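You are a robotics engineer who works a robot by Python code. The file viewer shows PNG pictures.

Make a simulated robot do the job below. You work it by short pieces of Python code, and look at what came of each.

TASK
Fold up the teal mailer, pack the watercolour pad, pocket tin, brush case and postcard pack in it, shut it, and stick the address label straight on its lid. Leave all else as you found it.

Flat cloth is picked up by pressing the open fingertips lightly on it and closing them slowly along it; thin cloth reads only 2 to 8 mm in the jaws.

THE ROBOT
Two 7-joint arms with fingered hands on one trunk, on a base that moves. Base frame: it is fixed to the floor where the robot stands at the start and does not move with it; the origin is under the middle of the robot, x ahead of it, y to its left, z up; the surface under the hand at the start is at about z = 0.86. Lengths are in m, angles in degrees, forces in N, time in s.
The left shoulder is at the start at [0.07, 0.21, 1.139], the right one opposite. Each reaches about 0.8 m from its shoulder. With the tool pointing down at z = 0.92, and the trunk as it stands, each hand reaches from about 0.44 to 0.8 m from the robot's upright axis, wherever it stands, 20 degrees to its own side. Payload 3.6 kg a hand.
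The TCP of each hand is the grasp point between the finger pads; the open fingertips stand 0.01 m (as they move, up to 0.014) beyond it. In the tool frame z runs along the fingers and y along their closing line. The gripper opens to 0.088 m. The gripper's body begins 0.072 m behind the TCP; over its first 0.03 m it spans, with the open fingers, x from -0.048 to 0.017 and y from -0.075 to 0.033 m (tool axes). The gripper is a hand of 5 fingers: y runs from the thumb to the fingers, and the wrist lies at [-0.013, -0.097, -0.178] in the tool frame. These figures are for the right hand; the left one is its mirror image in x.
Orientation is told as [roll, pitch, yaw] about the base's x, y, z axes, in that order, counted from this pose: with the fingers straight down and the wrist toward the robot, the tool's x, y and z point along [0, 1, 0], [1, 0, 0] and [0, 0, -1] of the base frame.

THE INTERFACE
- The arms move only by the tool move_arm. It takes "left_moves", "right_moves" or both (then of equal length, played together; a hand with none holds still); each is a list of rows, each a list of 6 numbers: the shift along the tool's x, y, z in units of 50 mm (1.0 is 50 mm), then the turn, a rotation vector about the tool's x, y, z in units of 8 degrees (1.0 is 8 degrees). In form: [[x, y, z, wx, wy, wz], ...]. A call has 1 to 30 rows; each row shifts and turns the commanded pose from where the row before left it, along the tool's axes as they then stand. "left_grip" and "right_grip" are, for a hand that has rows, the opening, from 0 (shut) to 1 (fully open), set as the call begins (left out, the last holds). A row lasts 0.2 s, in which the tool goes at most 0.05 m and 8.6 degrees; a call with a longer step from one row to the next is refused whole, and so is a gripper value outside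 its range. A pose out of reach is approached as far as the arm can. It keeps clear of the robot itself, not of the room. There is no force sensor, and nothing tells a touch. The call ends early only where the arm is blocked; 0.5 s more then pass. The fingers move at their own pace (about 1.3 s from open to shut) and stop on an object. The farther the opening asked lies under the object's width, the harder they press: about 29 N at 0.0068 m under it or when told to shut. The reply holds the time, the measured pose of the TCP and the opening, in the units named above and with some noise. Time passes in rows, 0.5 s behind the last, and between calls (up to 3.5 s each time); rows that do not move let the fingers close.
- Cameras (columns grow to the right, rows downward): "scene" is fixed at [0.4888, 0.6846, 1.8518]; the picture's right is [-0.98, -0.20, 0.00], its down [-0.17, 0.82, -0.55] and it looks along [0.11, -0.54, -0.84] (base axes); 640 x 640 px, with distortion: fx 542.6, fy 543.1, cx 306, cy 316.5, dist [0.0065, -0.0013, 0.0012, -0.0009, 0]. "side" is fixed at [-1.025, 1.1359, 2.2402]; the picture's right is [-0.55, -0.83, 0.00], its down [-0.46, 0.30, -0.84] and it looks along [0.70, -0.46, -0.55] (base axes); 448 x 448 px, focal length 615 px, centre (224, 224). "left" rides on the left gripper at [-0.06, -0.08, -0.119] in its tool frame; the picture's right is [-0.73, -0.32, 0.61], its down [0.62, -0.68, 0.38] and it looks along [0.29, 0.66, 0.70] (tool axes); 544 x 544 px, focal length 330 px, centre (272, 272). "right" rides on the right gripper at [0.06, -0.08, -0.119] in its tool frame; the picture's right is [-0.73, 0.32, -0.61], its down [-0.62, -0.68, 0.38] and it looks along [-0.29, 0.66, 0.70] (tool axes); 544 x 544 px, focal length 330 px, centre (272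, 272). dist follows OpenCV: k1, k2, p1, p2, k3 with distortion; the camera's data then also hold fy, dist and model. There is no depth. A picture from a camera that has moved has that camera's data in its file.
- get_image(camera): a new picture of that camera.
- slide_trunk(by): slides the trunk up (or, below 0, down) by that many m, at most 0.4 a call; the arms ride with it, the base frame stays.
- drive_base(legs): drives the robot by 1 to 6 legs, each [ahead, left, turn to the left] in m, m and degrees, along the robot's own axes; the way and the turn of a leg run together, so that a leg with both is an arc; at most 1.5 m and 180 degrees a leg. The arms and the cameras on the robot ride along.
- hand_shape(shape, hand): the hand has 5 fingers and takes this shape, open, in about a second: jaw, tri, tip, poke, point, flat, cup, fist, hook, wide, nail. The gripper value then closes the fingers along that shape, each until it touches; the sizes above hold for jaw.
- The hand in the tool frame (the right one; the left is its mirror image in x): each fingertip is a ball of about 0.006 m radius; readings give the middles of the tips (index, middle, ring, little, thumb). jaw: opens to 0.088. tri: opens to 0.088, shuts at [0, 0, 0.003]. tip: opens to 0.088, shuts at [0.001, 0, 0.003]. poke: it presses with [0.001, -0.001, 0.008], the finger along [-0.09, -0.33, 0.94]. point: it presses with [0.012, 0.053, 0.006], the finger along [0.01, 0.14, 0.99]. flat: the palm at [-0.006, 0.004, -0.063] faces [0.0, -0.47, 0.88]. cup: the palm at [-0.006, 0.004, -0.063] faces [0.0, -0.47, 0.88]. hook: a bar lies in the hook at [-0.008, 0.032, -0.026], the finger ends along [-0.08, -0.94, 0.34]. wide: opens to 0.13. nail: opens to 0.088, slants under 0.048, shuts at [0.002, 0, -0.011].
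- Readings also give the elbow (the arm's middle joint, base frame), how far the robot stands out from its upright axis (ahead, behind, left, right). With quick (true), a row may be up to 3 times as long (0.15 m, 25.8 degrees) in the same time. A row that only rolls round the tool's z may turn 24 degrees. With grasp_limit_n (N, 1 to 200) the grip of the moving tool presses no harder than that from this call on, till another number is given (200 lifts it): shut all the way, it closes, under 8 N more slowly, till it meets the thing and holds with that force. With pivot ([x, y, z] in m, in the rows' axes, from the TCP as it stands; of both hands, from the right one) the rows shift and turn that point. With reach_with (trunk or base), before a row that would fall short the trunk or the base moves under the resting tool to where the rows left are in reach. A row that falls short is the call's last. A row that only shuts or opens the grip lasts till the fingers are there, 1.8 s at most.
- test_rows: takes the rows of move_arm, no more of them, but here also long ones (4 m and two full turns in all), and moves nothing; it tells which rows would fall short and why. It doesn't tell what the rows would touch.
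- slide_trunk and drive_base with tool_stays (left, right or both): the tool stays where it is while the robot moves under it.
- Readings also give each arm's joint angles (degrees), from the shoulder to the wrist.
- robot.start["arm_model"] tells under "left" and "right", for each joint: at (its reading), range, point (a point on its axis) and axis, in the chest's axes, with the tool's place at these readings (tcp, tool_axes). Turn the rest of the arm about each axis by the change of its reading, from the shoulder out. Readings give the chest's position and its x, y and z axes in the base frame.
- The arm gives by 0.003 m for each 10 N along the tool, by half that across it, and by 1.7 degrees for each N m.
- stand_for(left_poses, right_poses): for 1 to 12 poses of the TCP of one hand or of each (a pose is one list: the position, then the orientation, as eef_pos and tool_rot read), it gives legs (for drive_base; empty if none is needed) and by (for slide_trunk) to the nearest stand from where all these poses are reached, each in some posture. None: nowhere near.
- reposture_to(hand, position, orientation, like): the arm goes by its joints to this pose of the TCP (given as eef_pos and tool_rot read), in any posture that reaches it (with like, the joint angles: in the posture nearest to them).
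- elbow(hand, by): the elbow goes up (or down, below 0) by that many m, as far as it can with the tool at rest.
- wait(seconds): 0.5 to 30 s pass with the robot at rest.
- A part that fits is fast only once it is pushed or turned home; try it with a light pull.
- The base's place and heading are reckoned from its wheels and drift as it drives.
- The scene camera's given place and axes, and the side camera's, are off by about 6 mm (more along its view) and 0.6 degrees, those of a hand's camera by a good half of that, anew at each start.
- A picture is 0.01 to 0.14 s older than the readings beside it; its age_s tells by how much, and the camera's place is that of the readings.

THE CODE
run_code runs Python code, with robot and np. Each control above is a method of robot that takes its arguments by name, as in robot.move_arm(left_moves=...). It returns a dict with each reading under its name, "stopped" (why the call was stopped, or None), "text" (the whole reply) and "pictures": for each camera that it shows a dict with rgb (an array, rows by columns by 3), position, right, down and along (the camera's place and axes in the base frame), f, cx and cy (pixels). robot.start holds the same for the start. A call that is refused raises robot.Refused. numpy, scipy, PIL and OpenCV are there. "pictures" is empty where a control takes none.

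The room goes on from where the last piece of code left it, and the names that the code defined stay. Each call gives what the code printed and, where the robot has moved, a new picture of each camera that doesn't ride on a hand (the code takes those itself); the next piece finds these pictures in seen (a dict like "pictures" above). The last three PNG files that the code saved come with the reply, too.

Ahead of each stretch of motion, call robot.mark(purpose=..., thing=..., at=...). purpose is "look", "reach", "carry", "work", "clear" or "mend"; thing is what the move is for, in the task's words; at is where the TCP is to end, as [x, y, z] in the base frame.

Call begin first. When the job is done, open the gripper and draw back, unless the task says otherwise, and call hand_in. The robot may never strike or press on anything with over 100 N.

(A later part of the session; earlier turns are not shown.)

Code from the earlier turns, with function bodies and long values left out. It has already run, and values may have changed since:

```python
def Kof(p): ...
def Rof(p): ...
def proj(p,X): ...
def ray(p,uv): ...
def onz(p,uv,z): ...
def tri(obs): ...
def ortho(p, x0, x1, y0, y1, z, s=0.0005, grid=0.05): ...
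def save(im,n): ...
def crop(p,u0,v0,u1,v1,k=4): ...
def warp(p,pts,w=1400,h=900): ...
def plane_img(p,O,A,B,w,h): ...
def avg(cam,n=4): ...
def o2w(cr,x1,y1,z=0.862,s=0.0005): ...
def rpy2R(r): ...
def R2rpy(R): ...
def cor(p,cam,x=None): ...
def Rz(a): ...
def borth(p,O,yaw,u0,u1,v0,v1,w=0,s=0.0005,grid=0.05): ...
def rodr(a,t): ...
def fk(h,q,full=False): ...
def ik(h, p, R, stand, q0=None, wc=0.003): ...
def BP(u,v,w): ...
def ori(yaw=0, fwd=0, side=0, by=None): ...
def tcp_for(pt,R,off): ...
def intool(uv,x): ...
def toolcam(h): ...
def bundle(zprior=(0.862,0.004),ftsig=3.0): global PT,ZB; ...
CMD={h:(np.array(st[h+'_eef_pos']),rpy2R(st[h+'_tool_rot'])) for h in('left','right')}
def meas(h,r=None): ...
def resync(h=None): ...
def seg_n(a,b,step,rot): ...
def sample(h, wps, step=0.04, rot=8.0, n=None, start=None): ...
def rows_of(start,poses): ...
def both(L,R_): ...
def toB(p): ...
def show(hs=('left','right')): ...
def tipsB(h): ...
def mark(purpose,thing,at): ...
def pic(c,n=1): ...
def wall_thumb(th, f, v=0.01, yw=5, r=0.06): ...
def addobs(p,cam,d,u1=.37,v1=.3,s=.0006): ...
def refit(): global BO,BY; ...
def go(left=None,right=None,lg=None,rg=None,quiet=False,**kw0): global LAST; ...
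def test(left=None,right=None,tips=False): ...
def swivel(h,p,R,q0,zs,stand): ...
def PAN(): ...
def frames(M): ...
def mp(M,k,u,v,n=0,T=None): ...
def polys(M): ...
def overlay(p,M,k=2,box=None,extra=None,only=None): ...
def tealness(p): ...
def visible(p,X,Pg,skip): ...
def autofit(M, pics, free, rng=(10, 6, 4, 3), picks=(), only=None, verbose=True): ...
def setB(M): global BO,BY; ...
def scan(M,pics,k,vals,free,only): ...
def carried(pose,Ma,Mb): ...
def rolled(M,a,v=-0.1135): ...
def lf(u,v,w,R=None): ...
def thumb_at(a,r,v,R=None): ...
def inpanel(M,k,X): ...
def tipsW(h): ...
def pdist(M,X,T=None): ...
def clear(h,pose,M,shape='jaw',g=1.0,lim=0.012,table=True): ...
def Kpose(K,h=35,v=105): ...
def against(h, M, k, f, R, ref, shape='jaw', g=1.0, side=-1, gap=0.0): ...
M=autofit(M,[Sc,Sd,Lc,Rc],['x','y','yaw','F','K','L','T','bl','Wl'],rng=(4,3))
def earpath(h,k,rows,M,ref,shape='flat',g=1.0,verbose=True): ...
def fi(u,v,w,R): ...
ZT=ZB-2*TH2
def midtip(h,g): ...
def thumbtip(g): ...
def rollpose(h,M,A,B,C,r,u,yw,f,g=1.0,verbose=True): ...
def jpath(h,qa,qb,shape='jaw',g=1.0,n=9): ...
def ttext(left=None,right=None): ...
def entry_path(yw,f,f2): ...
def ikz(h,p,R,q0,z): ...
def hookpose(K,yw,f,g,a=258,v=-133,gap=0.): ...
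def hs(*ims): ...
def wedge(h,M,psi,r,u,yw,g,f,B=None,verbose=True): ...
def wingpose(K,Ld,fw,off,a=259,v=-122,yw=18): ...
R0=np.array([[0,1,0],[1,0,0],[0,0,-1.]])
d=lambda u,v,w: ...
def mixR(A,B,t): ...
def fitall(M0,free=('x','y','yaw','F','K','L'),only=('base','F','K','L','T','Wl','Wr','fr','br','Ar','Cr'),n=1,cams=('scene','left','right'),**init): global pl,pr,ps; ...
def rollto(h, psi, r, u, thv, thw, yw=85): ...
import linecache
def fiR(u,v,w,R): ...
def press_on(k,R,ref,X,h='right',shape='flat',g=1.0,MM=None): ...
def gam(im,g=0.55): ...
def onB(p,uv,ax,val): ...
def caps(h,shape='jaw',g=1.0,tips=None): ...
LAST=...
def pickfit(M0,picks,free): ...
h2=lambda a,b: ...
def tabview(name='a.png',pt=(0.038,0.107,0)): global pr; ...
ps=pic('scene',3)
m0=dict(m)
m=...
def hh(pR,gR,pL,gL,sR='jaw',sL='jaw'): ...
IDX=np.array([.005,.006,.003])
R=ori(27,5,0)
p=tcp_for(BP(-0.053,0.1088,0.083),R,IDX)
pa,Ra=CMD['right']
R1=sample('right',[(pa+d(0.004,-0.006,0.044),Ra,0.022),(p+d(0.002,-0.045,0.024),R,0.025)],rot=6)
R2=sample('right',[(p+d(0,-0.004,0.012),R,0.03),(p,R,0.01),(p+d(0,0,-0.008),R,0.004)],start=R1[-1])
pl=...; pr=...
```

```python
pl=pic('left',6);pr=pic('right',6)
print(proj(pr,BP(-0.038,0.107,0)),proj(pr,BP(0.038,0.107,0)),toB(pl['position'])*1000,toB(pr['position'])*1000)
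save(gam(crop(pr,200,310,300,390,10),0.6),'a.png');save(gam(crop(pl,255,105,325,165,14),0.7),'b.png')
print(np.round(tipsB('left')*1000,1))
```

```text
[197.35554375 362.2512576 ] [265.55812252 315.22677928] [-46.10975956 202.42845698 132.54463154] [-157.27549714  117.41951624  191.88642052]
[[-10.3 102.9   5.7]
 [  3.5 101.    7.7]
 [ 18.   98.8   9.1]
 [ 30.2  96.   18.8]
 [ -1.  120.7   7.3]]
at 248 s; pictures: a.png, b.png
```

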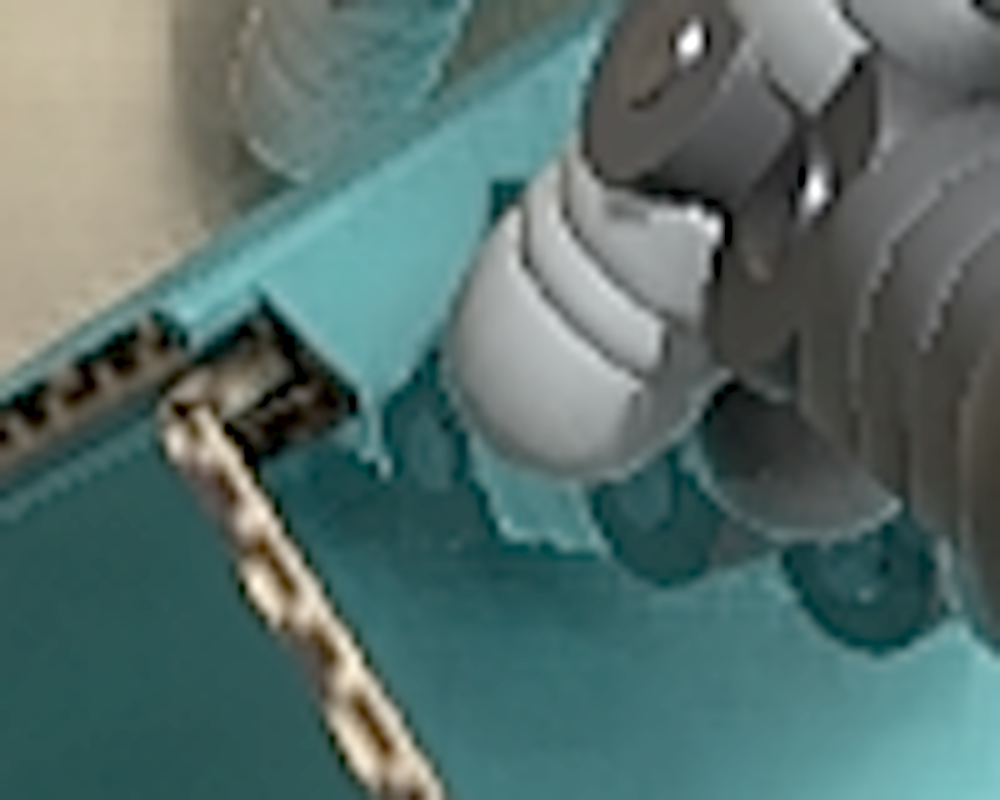

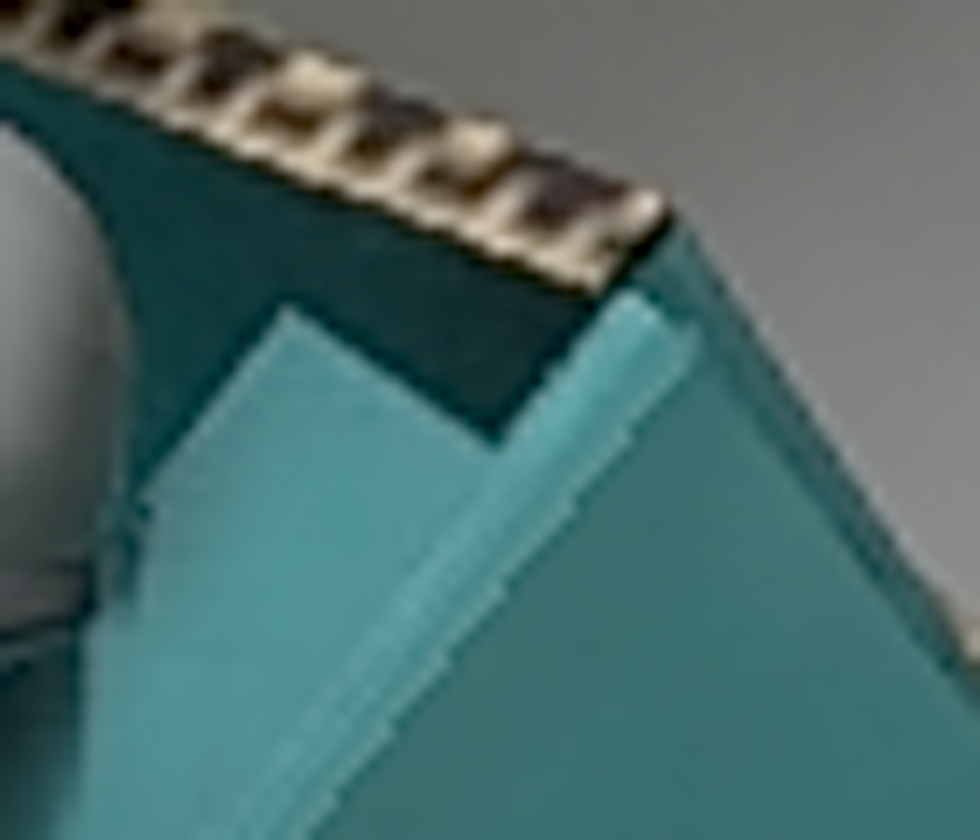

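```python
for B in (60,70,75,80,85,90,95):
    b=np.radians(B);n=np.array([0,np.cos(b),np.sin(b)]);dr=np.array([0,-np.sin(b),np.cos(b)])
    P0=np.array([-68.5,113.5,74.3])+1.2*n;P1=P0+6.3*dr
    print(B,np.round(proj(pl,BP(*P0/1e3))-proj(pl,BP(*P1/1e3)),1), np.round(proj(pl,BP(*P0/1e3)),1))
print('seen',np.round(np.array([497-288,447-308])/14,1),np.array([497,447])/14+[255,105])
```

```text
60 [15.1 11.2] [291.  133.9]
70 [14.   9.2] [290.5 133.5]
75 [13.2  8.1] [290.3 133.4]
80 [12.4  7. ] [290.1 133.2]
85 [11.4  5.8] [289.9 133.1]
90 [10.5  4.6] [289.7 133. ]
95 [9.4 3.4] [289.5 133. ]
seen [14.9  9.9] [290.5        136.92857143]
at 248 s; pictures: none, as the robot has not moved
```

```python
pa,Ra=CMD['right']
Rr=[(pa+d(0,0.001,0.0075),Ra),(pa+d(0.001,0.0048,0.0085),Ra),(pa+d(0.001,0.0048,0.004),Ra),(pa+d(0.001,0.0048,-0.001),Ra),(pa+d(0.001,0.0048,-0.0045),Ra)]
def stripB(pl,u=-68.5,sv=1):
    for B in (60,70,80,90):
        b=np.radians(B);n=np.array([0,sv*np.cos(b),np.sin(b)]);dr=np.array([0,-sv*np.sin(b),np.cos(b)])
        P0=np.array([u,sv*113.5,74.3])+1.2*n;P1=P0+6.3*dr
        print(B,np.round(proj(pl,BP(*P0/1e3))-proj(pl,BP(*P1/1e3)),1),end='; ')
if test(None,Rr):
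    go(None,Rr,quiet=True); show(); print(np.round(tipsB('right')*1000,1)); print(np.round(tipsB('left')*1000,1))
    pl=pic('left',4);pr=pic('right',4);stripB(pl)
    save(gam(crop(pr,200,310,300,390,10),0.6),'a.png');save(gam(crop(pl,255,105,325,165,14),0.7),'b.png')
```

```text
left B [ -3.4 111.8   9.2] err mm [0.8 1.  0.2] deg [ 0.  0. -0.] w 0.01 q [29, 49, -43, 102, 83, -67, -53]
right B [-54.1 107.1  82.4] err mm [1.2 0.8 9.5] deg [ 0.4 -0.1 -0.2] w 0.0 q [93, 2, -117, 109, 35, -53, 89]
t 248.9 chest [0.0015, 0.0006, 1.2414] stopped None
[[-61.  109.8  82.5]
 [-50.  100.8  80.5]
 [-41.3  87.7  82.5]
 [-35.4  76.7  93. ]
 [-47.  110.4  85.8]]
[[-10.5 103.2   5.6]
 [  3.3 101.3   7.6]
 [ 17.7  99.1   9. ]
 [ 29.9  96.3  18.7]
 [ -1.3 121.    7.2]]
60 [15.1 11.1]; 70 [13.9  9.2]; 80 [12.3  7. ]; 90 [10.4  4.6];
at 249 s; pictures: scene, side, a.png, b.png
```

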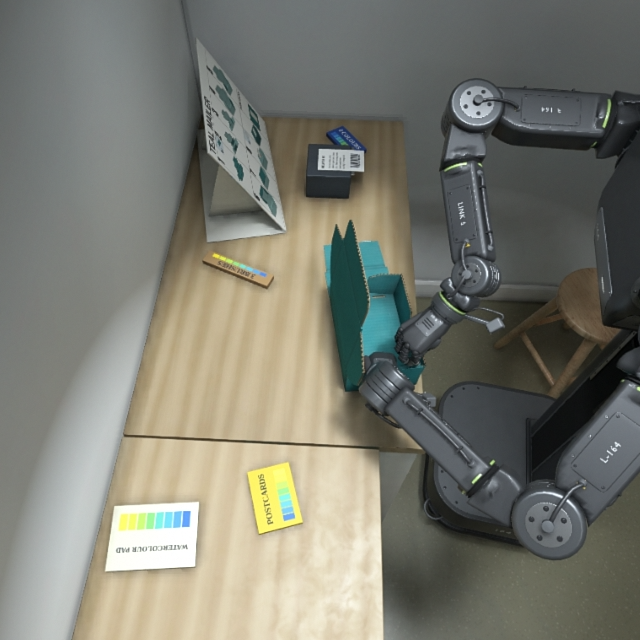

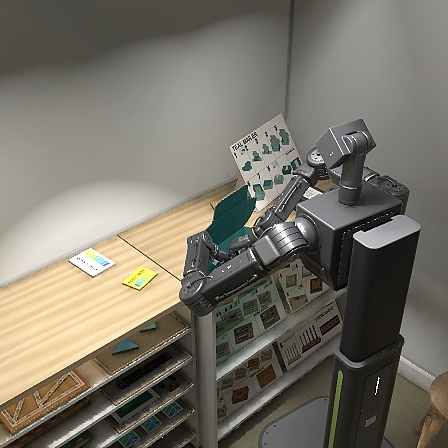

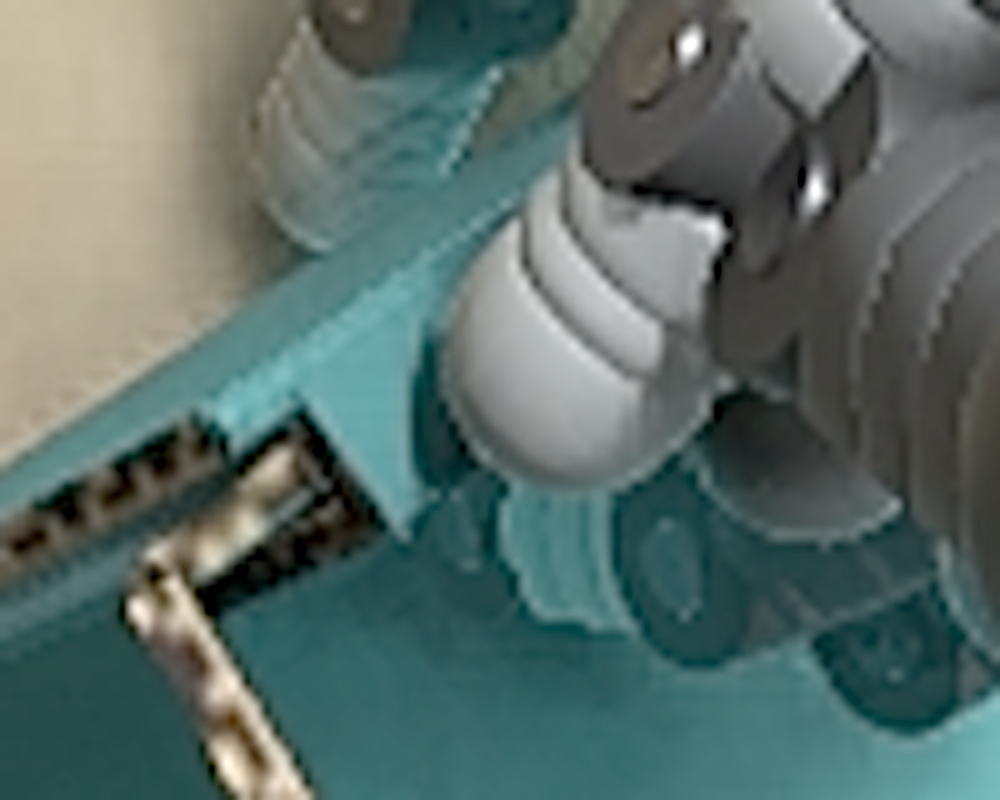

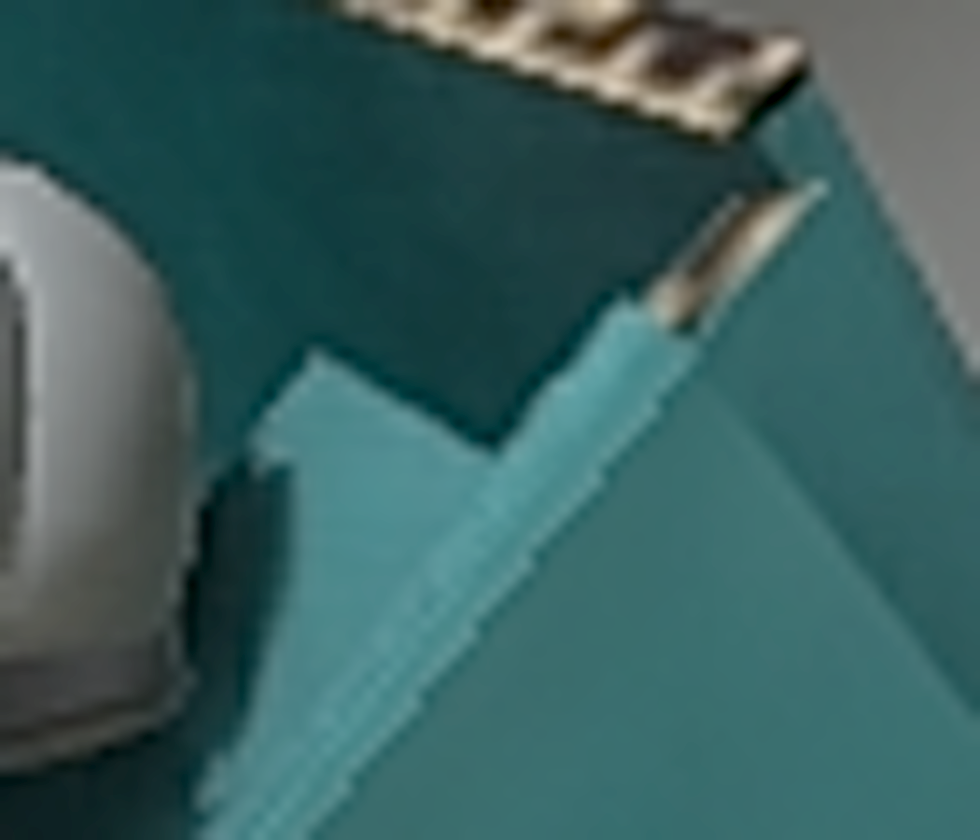

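```python
pa,Ra=CMD['right']
Rr=sample('right',[(pa+d(0.002,-0.004,-0.002),Ra)],n=3)
if test(None,Rr):
    go(None,Rr,quiet=True); show(); print(np.round(tipsB('right')*1000,1)); print(np.round(tipsB('left')*1000,1))
    pl=pic('left',4);pr=pic('right',4);stripB(pl)
    save(gam(crop(pr,200,310,300,390,10),0.6),'a.png');save(gam(crop(pl,255,105,325,165,14),0.7),'b.png')
```

```text
left B [ -3.4 112.    9.2] err mm [0.8 1.3 0.2] deg [0.  0.  0.1] w 0.01 q [29, 48, -43, 102, 83, -67, -53]
right B [-53.5 106.2  81.6] err mm [-0.2  3.8 10.7] deg [ 0.6 -0.1 -0.2] w 0.0 q [93, 2, -117, 109, 35, -52, 89]
t 249.8 chest [0.0013, 0.0017, 1.2419] stopped None
[[-60.4 108.8  81.7]
 [-49.4  99.8  79.6]
 [-40.7  86.8  81.7]
 [-34.8  75.7  92.2]
 [-46.4 109.4  85. ]]
[[-10.5 103.4   5.6]
 [  3.3 101.5   7.6]
 [ 17.7  99.3   9. ]
 [ 29.9  96.6  18.7]
 [ -1.3 121.2   7.2]]
60 [15.2 11.2]; 70 [13.9  9.2]; 80 [12.3  7. ]; 90 [10.3  4.6];
at 250 s; pictures: scene, side, a.png, b.png
```

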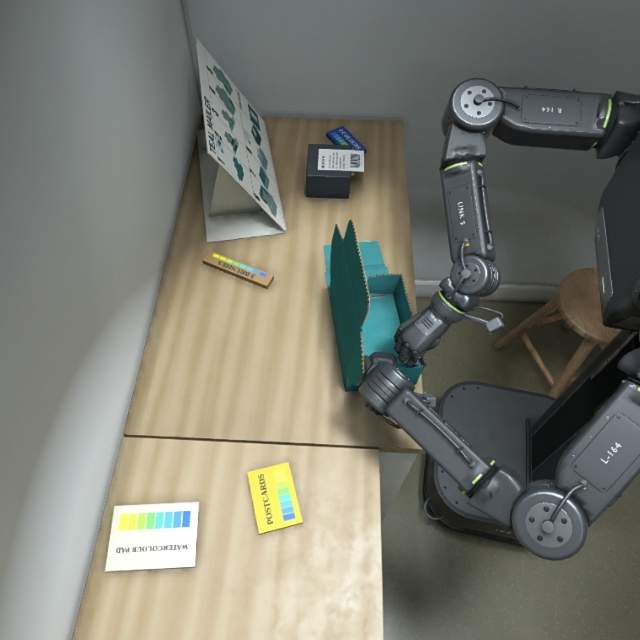

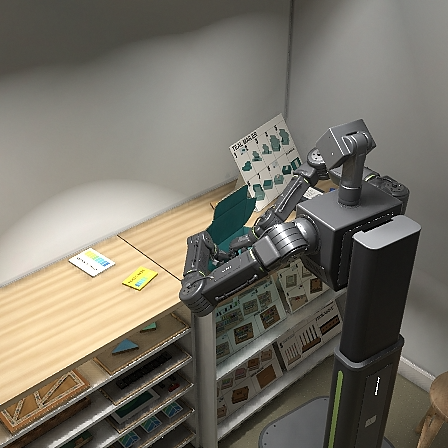

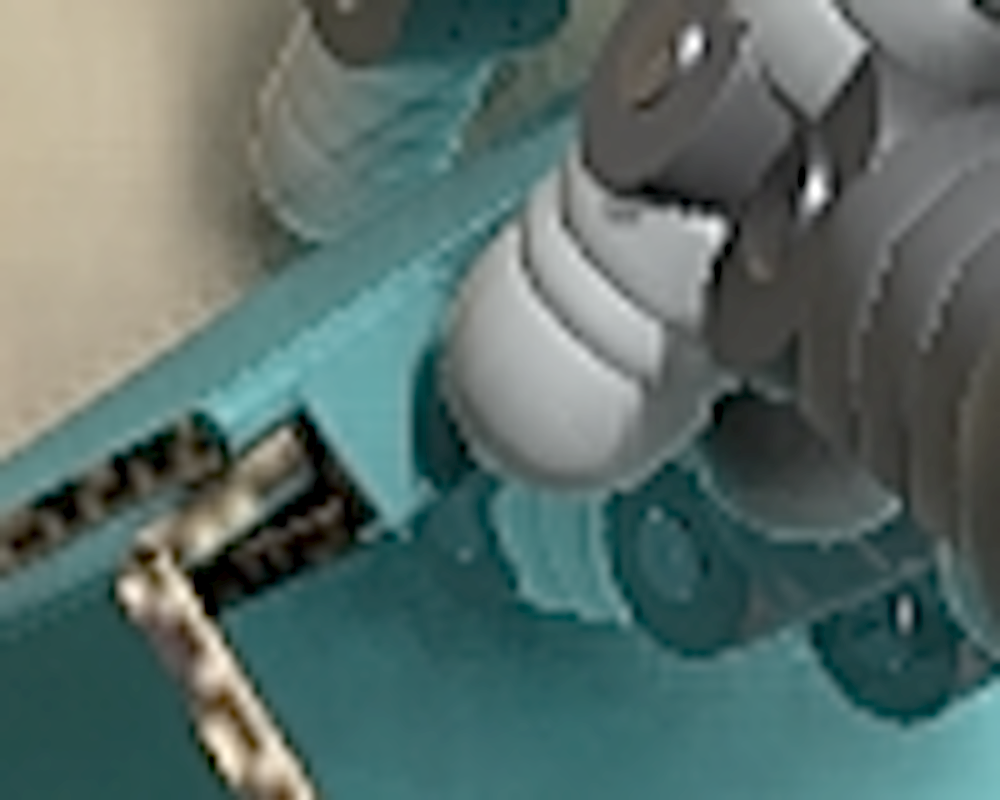

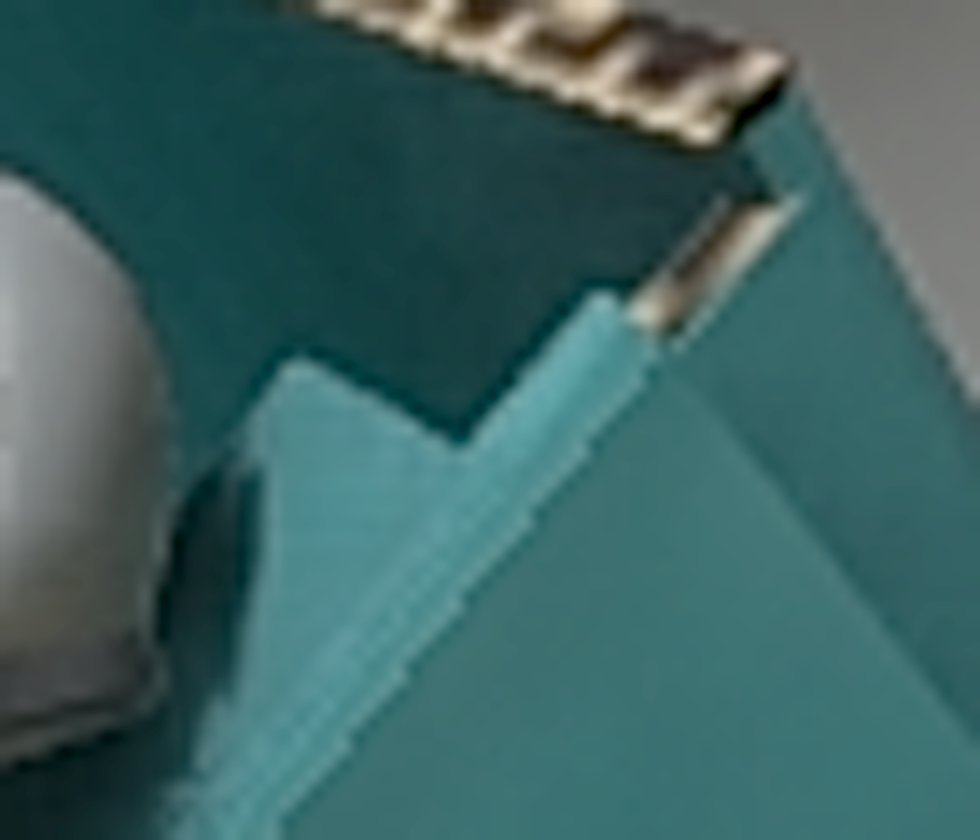

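```python
ks=[k for k in linecache.cache if k.startswith('code')]
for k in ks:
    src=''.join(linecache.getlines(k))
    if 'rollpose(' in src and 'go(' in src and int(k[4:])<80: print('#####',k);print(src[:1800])
print(ZT)
```

```text
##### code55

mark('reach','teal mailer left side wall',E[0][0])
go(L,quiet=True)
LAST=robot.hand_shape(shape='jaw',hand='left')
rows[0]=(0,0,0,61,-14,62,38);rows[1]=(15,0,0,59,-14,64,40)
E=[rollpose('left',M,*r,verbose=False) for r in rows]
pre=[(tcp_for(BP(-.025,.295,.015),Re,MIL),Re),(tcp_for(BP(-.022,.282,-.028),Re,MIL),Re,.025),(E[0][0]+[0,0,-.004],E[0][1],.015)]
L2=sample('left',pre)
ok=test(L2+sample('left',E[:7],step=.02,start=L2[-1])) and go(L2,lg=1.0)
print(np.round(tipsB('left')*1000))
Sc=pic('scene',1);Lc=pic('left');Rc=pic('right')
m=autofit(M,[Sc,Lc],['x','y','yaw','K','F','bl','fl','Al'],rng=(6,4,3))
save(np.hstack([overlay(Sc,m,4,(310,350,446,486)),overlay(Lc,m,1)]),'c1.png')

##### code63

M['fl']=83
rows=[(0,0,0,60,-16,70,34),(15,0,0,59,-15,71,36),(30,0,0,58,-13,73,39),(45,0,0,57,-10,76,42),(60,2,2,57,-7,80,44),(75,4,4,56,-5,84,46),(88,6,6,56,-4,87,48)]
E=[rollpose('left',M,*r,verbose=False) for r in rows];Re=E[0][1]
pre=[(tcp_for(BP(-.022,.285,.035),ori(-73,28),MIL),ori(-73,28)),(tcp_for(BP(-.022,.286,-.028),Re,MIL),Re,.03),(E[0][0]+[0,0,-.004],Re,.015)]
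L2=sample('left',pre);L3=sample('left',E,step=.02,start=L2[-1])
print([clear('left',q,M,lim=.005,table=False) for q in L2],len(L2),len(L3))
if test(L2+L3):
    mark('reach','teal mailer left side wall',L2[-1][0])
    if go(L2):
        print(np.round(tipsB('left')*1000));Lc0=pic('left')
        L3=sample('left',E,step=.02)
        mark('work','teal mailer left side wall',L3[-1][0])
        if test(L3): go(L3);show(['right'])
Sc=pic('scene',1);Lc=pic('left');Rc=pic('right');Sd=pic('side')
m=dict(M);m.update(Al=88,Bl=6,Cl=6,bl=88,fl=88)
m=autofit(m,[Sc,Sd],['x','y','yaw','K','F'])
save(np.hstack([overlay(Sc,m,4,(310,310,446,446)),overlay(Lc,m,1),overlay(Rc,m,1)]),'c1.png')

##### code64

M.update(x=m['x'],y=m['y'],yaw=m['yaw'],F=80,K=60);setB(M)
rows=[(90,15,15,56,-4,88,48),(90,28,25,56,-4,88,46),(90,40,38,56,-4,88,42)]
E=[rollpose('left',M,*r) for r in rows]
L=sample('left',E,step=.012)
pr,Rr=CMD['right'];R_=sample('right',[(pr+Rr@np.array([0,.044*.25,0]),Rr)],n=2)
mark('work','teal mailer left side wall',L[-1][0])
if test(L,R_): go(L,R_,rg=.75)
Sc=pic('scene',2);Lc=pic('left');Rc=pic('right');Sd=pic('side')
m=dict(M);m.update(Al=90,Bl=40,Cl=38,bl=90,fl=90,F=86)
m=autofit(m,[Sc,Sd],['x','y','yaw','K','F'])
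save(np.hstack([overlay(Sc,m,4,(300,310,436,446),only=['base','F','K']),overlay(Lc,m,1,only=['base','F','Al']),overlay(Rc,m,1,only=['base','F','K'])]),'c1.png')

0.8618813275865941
at 250 s; pictures: none, as the robot has not moved
```

```python
pa,Ra=CMD['right'];pl_,Rl_=CMD['left']
Rr=sample('right',[(pa+d(0,0.002,0.018),Ra,0.012),(BP(-0.075,0.02,0.125),ori(30,8))])
go(None,Rr,rg=0.5,quiet=True)
pr=pic('right',4);c1=proj(pr,BP(-0.038,0.107,0));print(c1)
save(gam(crop(pr,max(0,int(c1[0])-70),max(0,int(c1[1])-50),int(c1[0])+110,int(c1[1])+50,6),0.5),'a.png')
pl=pic('left',3);save(gam(crop(pl,255,105,325,165,10),0.7),'b.png');stripB(pl)
show(); save(crop(pr,0,0,544,544,2),'c.png')
```

```text
[140.41249899 281.76019618]
60 [15.4 11.3]; 70 [14.2  9.3]; 80 [12.6  7. ]; 90 [10.6  4.6]; left B [ -2.9 111.4   9.2] err mm [1.3 0.7 0.2] deg [-0.1  0.1 -0. ] w 0.0096 q [29, 49, -43, 103, 83, -67, -52]
right B [-75.3  20.5 124.8] err mm [-0.3  0.5 -0.2] deg [-0.1 -0.1 -0. ] w 0.0433 q [101, 21, -118, 126, 33, -48, 85]
t 251.3 chest [0.0031, 0.001, 1.2382] stopped None
at 251 s; pictures: scene, side, a.png, b.png, c.png
```

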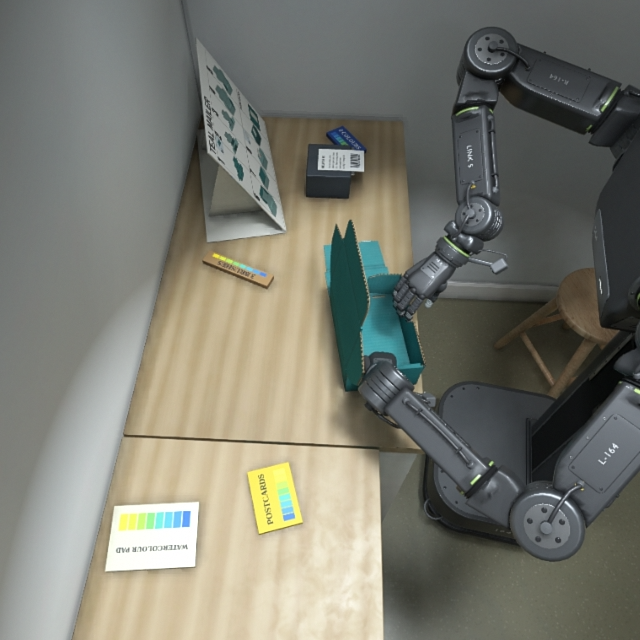

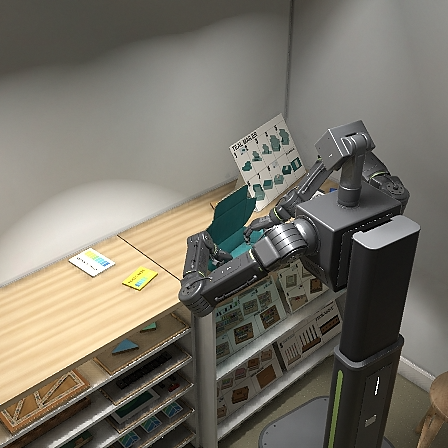

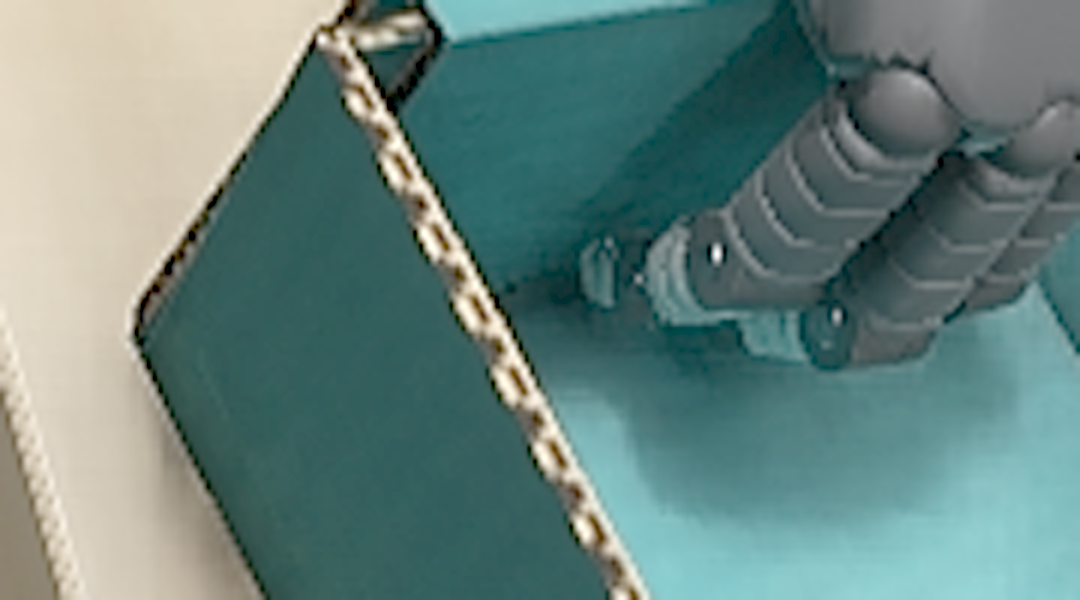

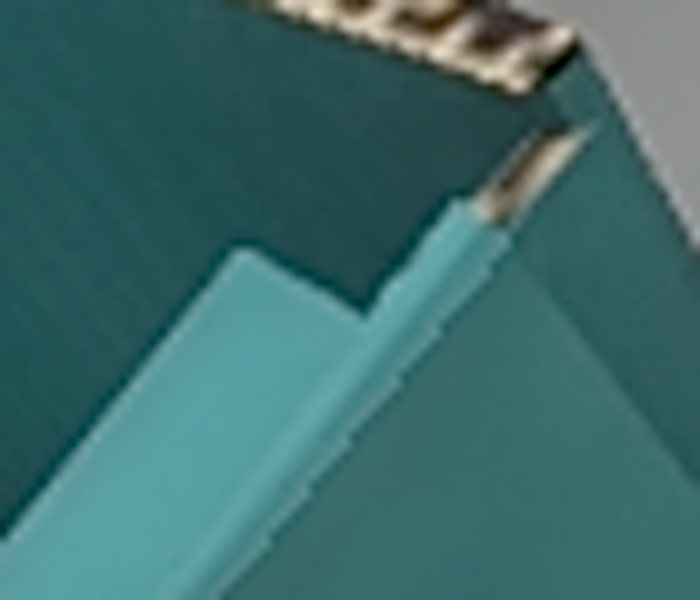

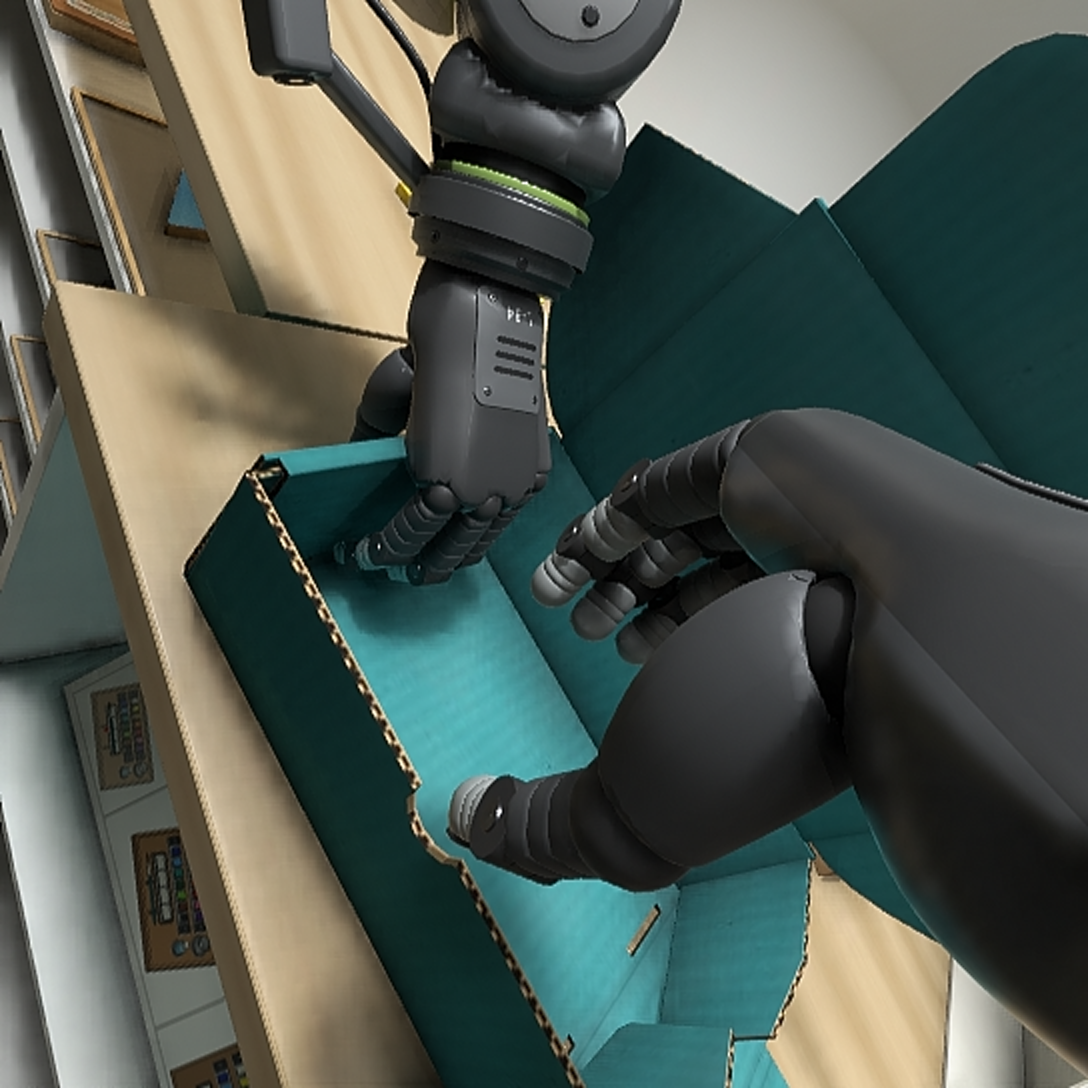

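```python
Mt=dict(M);Mt.update(x=0.441,y=0.10,yaw=-3,F=85,K=85,Bl=80,Cl=100,fr=70,br=70)
Mcur=dict(M);setB(Mt)
def xe(y): return 0.424-0.159*(y+0.209)
def tclear(h,pose,shape='jaw',g=1.0):
    N,X,r=caps(h,shape,g);W=X@pose[1].T+pose[0]
    dx=(xe(W[:,1])-W[:,0])*0.988;dz=W[:,2]-ZT
    D=np.where((dx>0)&(dz>0),np.hypot(dx,dz),np.maximum(dx,dz))-r
    return '%s %.0f'%(N[D.argmin()],D.min()*1000)
MIR=midtip('right',1.0)
rows=[(0,0,0,60,-44,60,34),(15,0,0,59,-42,62,36),(30,0,0,58,-36,66,39),(45,0,0,57,-26,72,42),(60,2,2,57,-14,78,44),(75,4,4,56,-7,84,46),(88,6,6,56,-4,87,48)]
E=[rollpose('right',Mt,*r) for r in rows];Re=E[0][1]
print([tclear('right',q) for q in E])
pre=[(tcp_for(BP(-.060,-.286,.030),ori(58,28),MIR),ori(58,28)),(tcp_for(BP(-.050,-.286,-.028),Re,MIR),Re,.03),(E[0][0]+[0,0,-.004],Re,.015)]
print([tclear('right',q) for q in pre],[clear('right',q,Mt,lim=.006,table=False) for q in pre])
Rr=sample('right',[(BP(-0.12,-0.17,0.12),ori(56,14))]+pre+E)
print(len(Rr),ttext(None,Rr))
Lt=(BP(-0.003,0.111,0.0105),Rz(-97)@R0)
L=sample('left',[Lt],step=0.01,rot=3)
print(len(L),ttext(L,None))
for f in (0,6,12):
    gq=0.55;Rq=ori(-90,f);pq=tcp_for(BP(-0.007,-0.103,0.006),Rq,midtip('left',gq))
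    mm_=dict(Mt);mm_.update(fr=105,br=105)
    print(f,np.round(toB(pq+Rq@thumbtip(gq))*1000),clear('left',(pq,Rq),mm_,'jaw',gq,lim=0.008),ttext(L+sample('left',[(Lt[0]+[0,0,.09],Lt[1]),(pq+d(0,-0.045,0.09),Rq),(pq+d(0,-0.045,0.01),Rq),(pq,Rq)],start=Lt),None))
setB(Mcur)
```

```text
(0, 0, 0) mid [ -44. -255.  -26.] th [ -94. -324.  -80.] index [-70.0, -272.0, -5.0] Cr:index -0
(15, 0, 0) mid [ -42. -254.   18.] th [ -88. -323.  -39.] index [-66.0, -272.0, -7.0] Cr:index -0
(30, 0, 0) mid [ -36. -240.   59.] th [ -76. -309.   -2.] index [-57.0, -270.0, -7.0] Cr:index -0
(45, 0, 0) mid [ -26. -218.   91.] th [ -58. -287.   25.] index [-40.0, -250.0, -7.0] Cr:index -0
(60, 2, 2) mid [ -14. -187.  118.] th [ -38. -257.   50.] index [-28.0, -252.0, -7.0] Cr:index -0
(75, 4, 4) mid [  -7. -148.  133.] th [ -23. -218.   62.] index [-21.0, -251.0, -7.0] Cr:index -0
(88, 6, 6) mid [  -4. -113.  137.] th [ -17. -181.   64.] middle [-4.0, -251.0, -7.0] Cr:middle -0
['little 13', 'ring 23', 'ring 58', 'thumb 52', 'thumb 51', 'thumb 58', 'thumb 60']
['ring 50', 'little 25', 'little 13'] ['', '', 'Cr:index 3']
20 right hand would fall short: row 3, 4 (row 3: joint 4 at its end (1 is at the shoulder); short by 0.015 m and 1.0 degrees; another
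5 ok
0 [-16. -42.   7.] base:middle -0, br:littleP -9, fr:indexP -10, Ar:middle 5, table:middle 2 left hand would fall short: row 14, 15, 16 (row 14: the arm would meet the other arm; short by 0.011 m and 0.0 degrees; the last p
6 [-16. -42.   1.] base:thumb -6, br:littleP -8, fr:indexP -9, Ar:middle 5, table:thumb -3 left hand would fall short: row 14, 15, 16 (row 14: the arm would meet the other arm; short by 0.019 m and 0.0 degrees; the last p
12 [-16. -43.  -6.] base:thumb -7, br:little -8, fr:indexP -9, Ar:middle 5, table:thumb -9 left hand would fall short: row 14, 15, 16 (row 14: the arm would meet the other arm; short by 0.02 m and 1.0 degrees; another pos
at 251 s; pictures: scene, side
```

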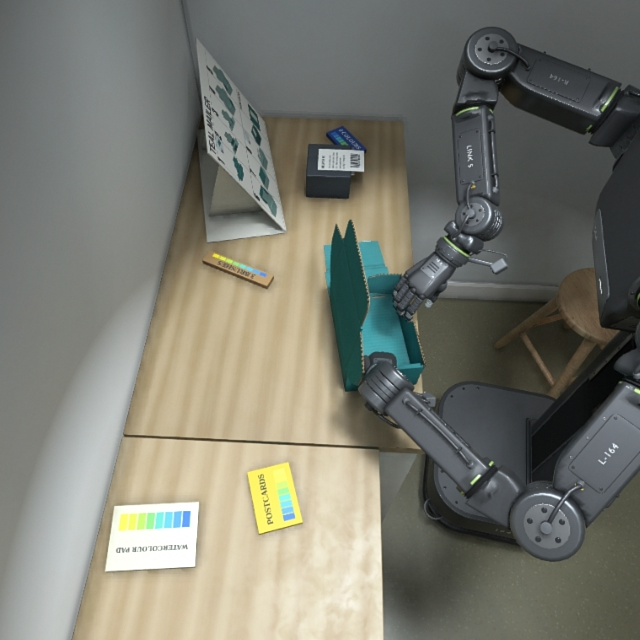

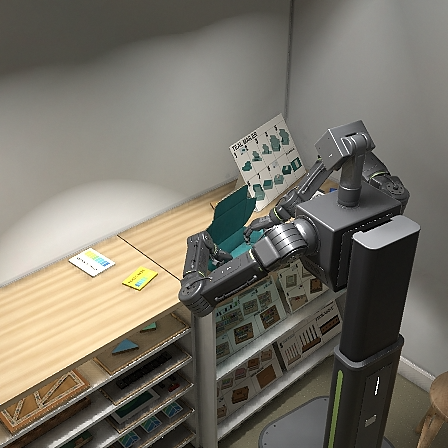

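```python
setB(Mt)
for via in [[(BP(-0.085,-0.15,0.105),ori(50,6))],[(BP(-0.075,-0.14,0.105),ori(55,2)),(BP(-0.085,-0.27,0.06),ori(58,12))],[(BP(-0.07,-0.14,0.105),ori(65,2)),(BP(-0.075,-0.28,0.06),ori(68,14))]]:
    Rr=sample('right',via+pre+E)
    print(len(Rr),ttext(None,Rr))
stand=(0.002,0.001,0,1.2386)
for nm,q in [('pre',pre[1]),('E0',E[0]),('E3',E[3]),('E6',E[6])]:
    print(nm);swivel('right',q[0],q[1],[62,62,-86,116,79,-26,-13],[1.2,1.12,1.04,0.98],stand)
setB(Mcur)
```

```text
19 ok
19 ok
20 ok
pre
1.2 [  85.   41. -177.  103.   88.   69.  -18.] [ 0.3  -0.41 -0.05]
1.12 [  72.   -5. -216.  103.  130.  117.   -2.] [ 0.35 -0.2  -0.12]
1.04 [  50.  -23. -245.  103.  170.  132.   29.] [ 0.28 -0.12 -0.2 ]
0.98 [  25.  -27. -275.  103.  208.  128.   60.] [ 0.19 -0.1  -0.26]
E0
1.2 [  86.   34. -178.  106.   96.   72.  -20.] [ 0.32 -0.38 -0.05]
1.12 [ 26.  70. -84. 105.  36.  24.   7.] [ 0.13 -0.49 -0.12]
1.04 [-20.  51. -19. 105. -50.  29.  77.] [ 0.02 -0.44 -0.2 ]
0.98 [-25.  28.   3. 105. -80.  51.  93.] [-0.02 -0.35 -0.26]
E3
1.2 [  81.   69. -132.  113.   39.   34.   16.] [ 0.19 -0.49 -0.04]
1.12 [ 12.  70. -51. 113. -15.  28.  61.] [ 0.11 -0.49 -0.12]
1.04 [-11.  51. -14. 113. -56.  42.  94.] [ 0.06 -0.45 -0.2 ]
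0.98 [-14.  32.   2. 113. -75.  60. 105.] [ 0.03 -0.37 -0.26]
E6
1.2 [  84.   50. -127.  105.   37.   39.   28.] [ 0.28 -0.43 -0.04]
1.12 [ 52.  55. -85. 105.  -7.  33.  63.] [ 0.23 -0.45 -0.12]
1.04 [ 23.  47. -45. 105. -47.  43.  93.] [ 0.17 -0.42 -0.2 ]
0.98 [ 10.  31. -22. 105. -69.  60. 106.] [ 0.14 -0.36 -0.26]
at 251 s; pictures: scene, side
```

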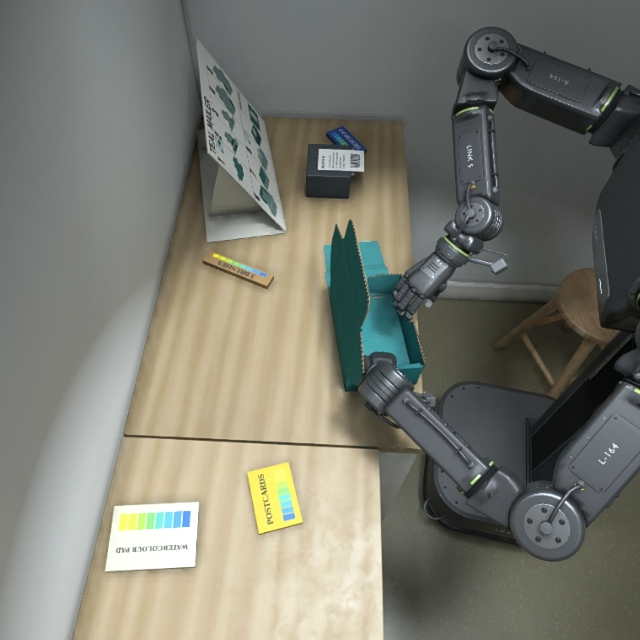

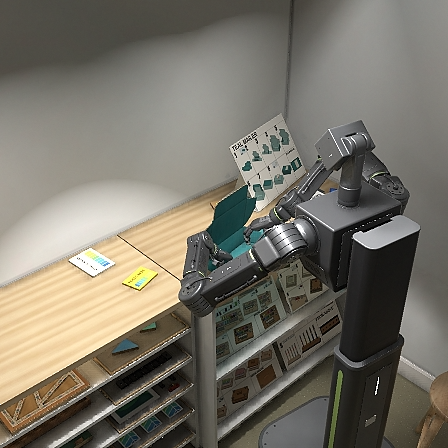

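```python
L=[CMD['left']]+sample('left',[Lt],step=0.01,rot=3)
if test(L,None):
    mark('work','teal mailer',Lt[0])
    go(L,None,lg=0.0,quiet=True,grasp_limit_n=26); show(); print(np.round(np.array(LAST['left_fingertips'])*1000,1))
    pl=pic('left',2);pr=pic('right',2);ps=pic('scene',2)
    save(overlay(pl,Mt,2),'b.png');save(overlay(pr,Mt,2),'c.png')
```

```text
left B [ 10.6 144.3   8.8] err mm [-0.2  0.8 -1.7] deg [-0.3  0.2 -0.1] w 0.0059 q [37, 52, -50, 95, 95, -72, -72]
right B [-74.7  20.4 124.6] err mm [ 0.3  0.4 -0.4] deg [-0.2  0.1 -0.1] w 0.0433 q [101, 21, -118, 126, 33, -48, 84]
t 253.0 chest [0.0036, 0.0013, 1.2379] stopped None
[[ -3.3  10.    3.1]
 [ 10.    6.9   2.2]
 [ 22.8   5.4  -1.3]
 [ 36.    6.1 -10.4]
 [ -1.4  -7.    1.2]]
at 253 s; pictures: scene, side, b.png, c.png
```

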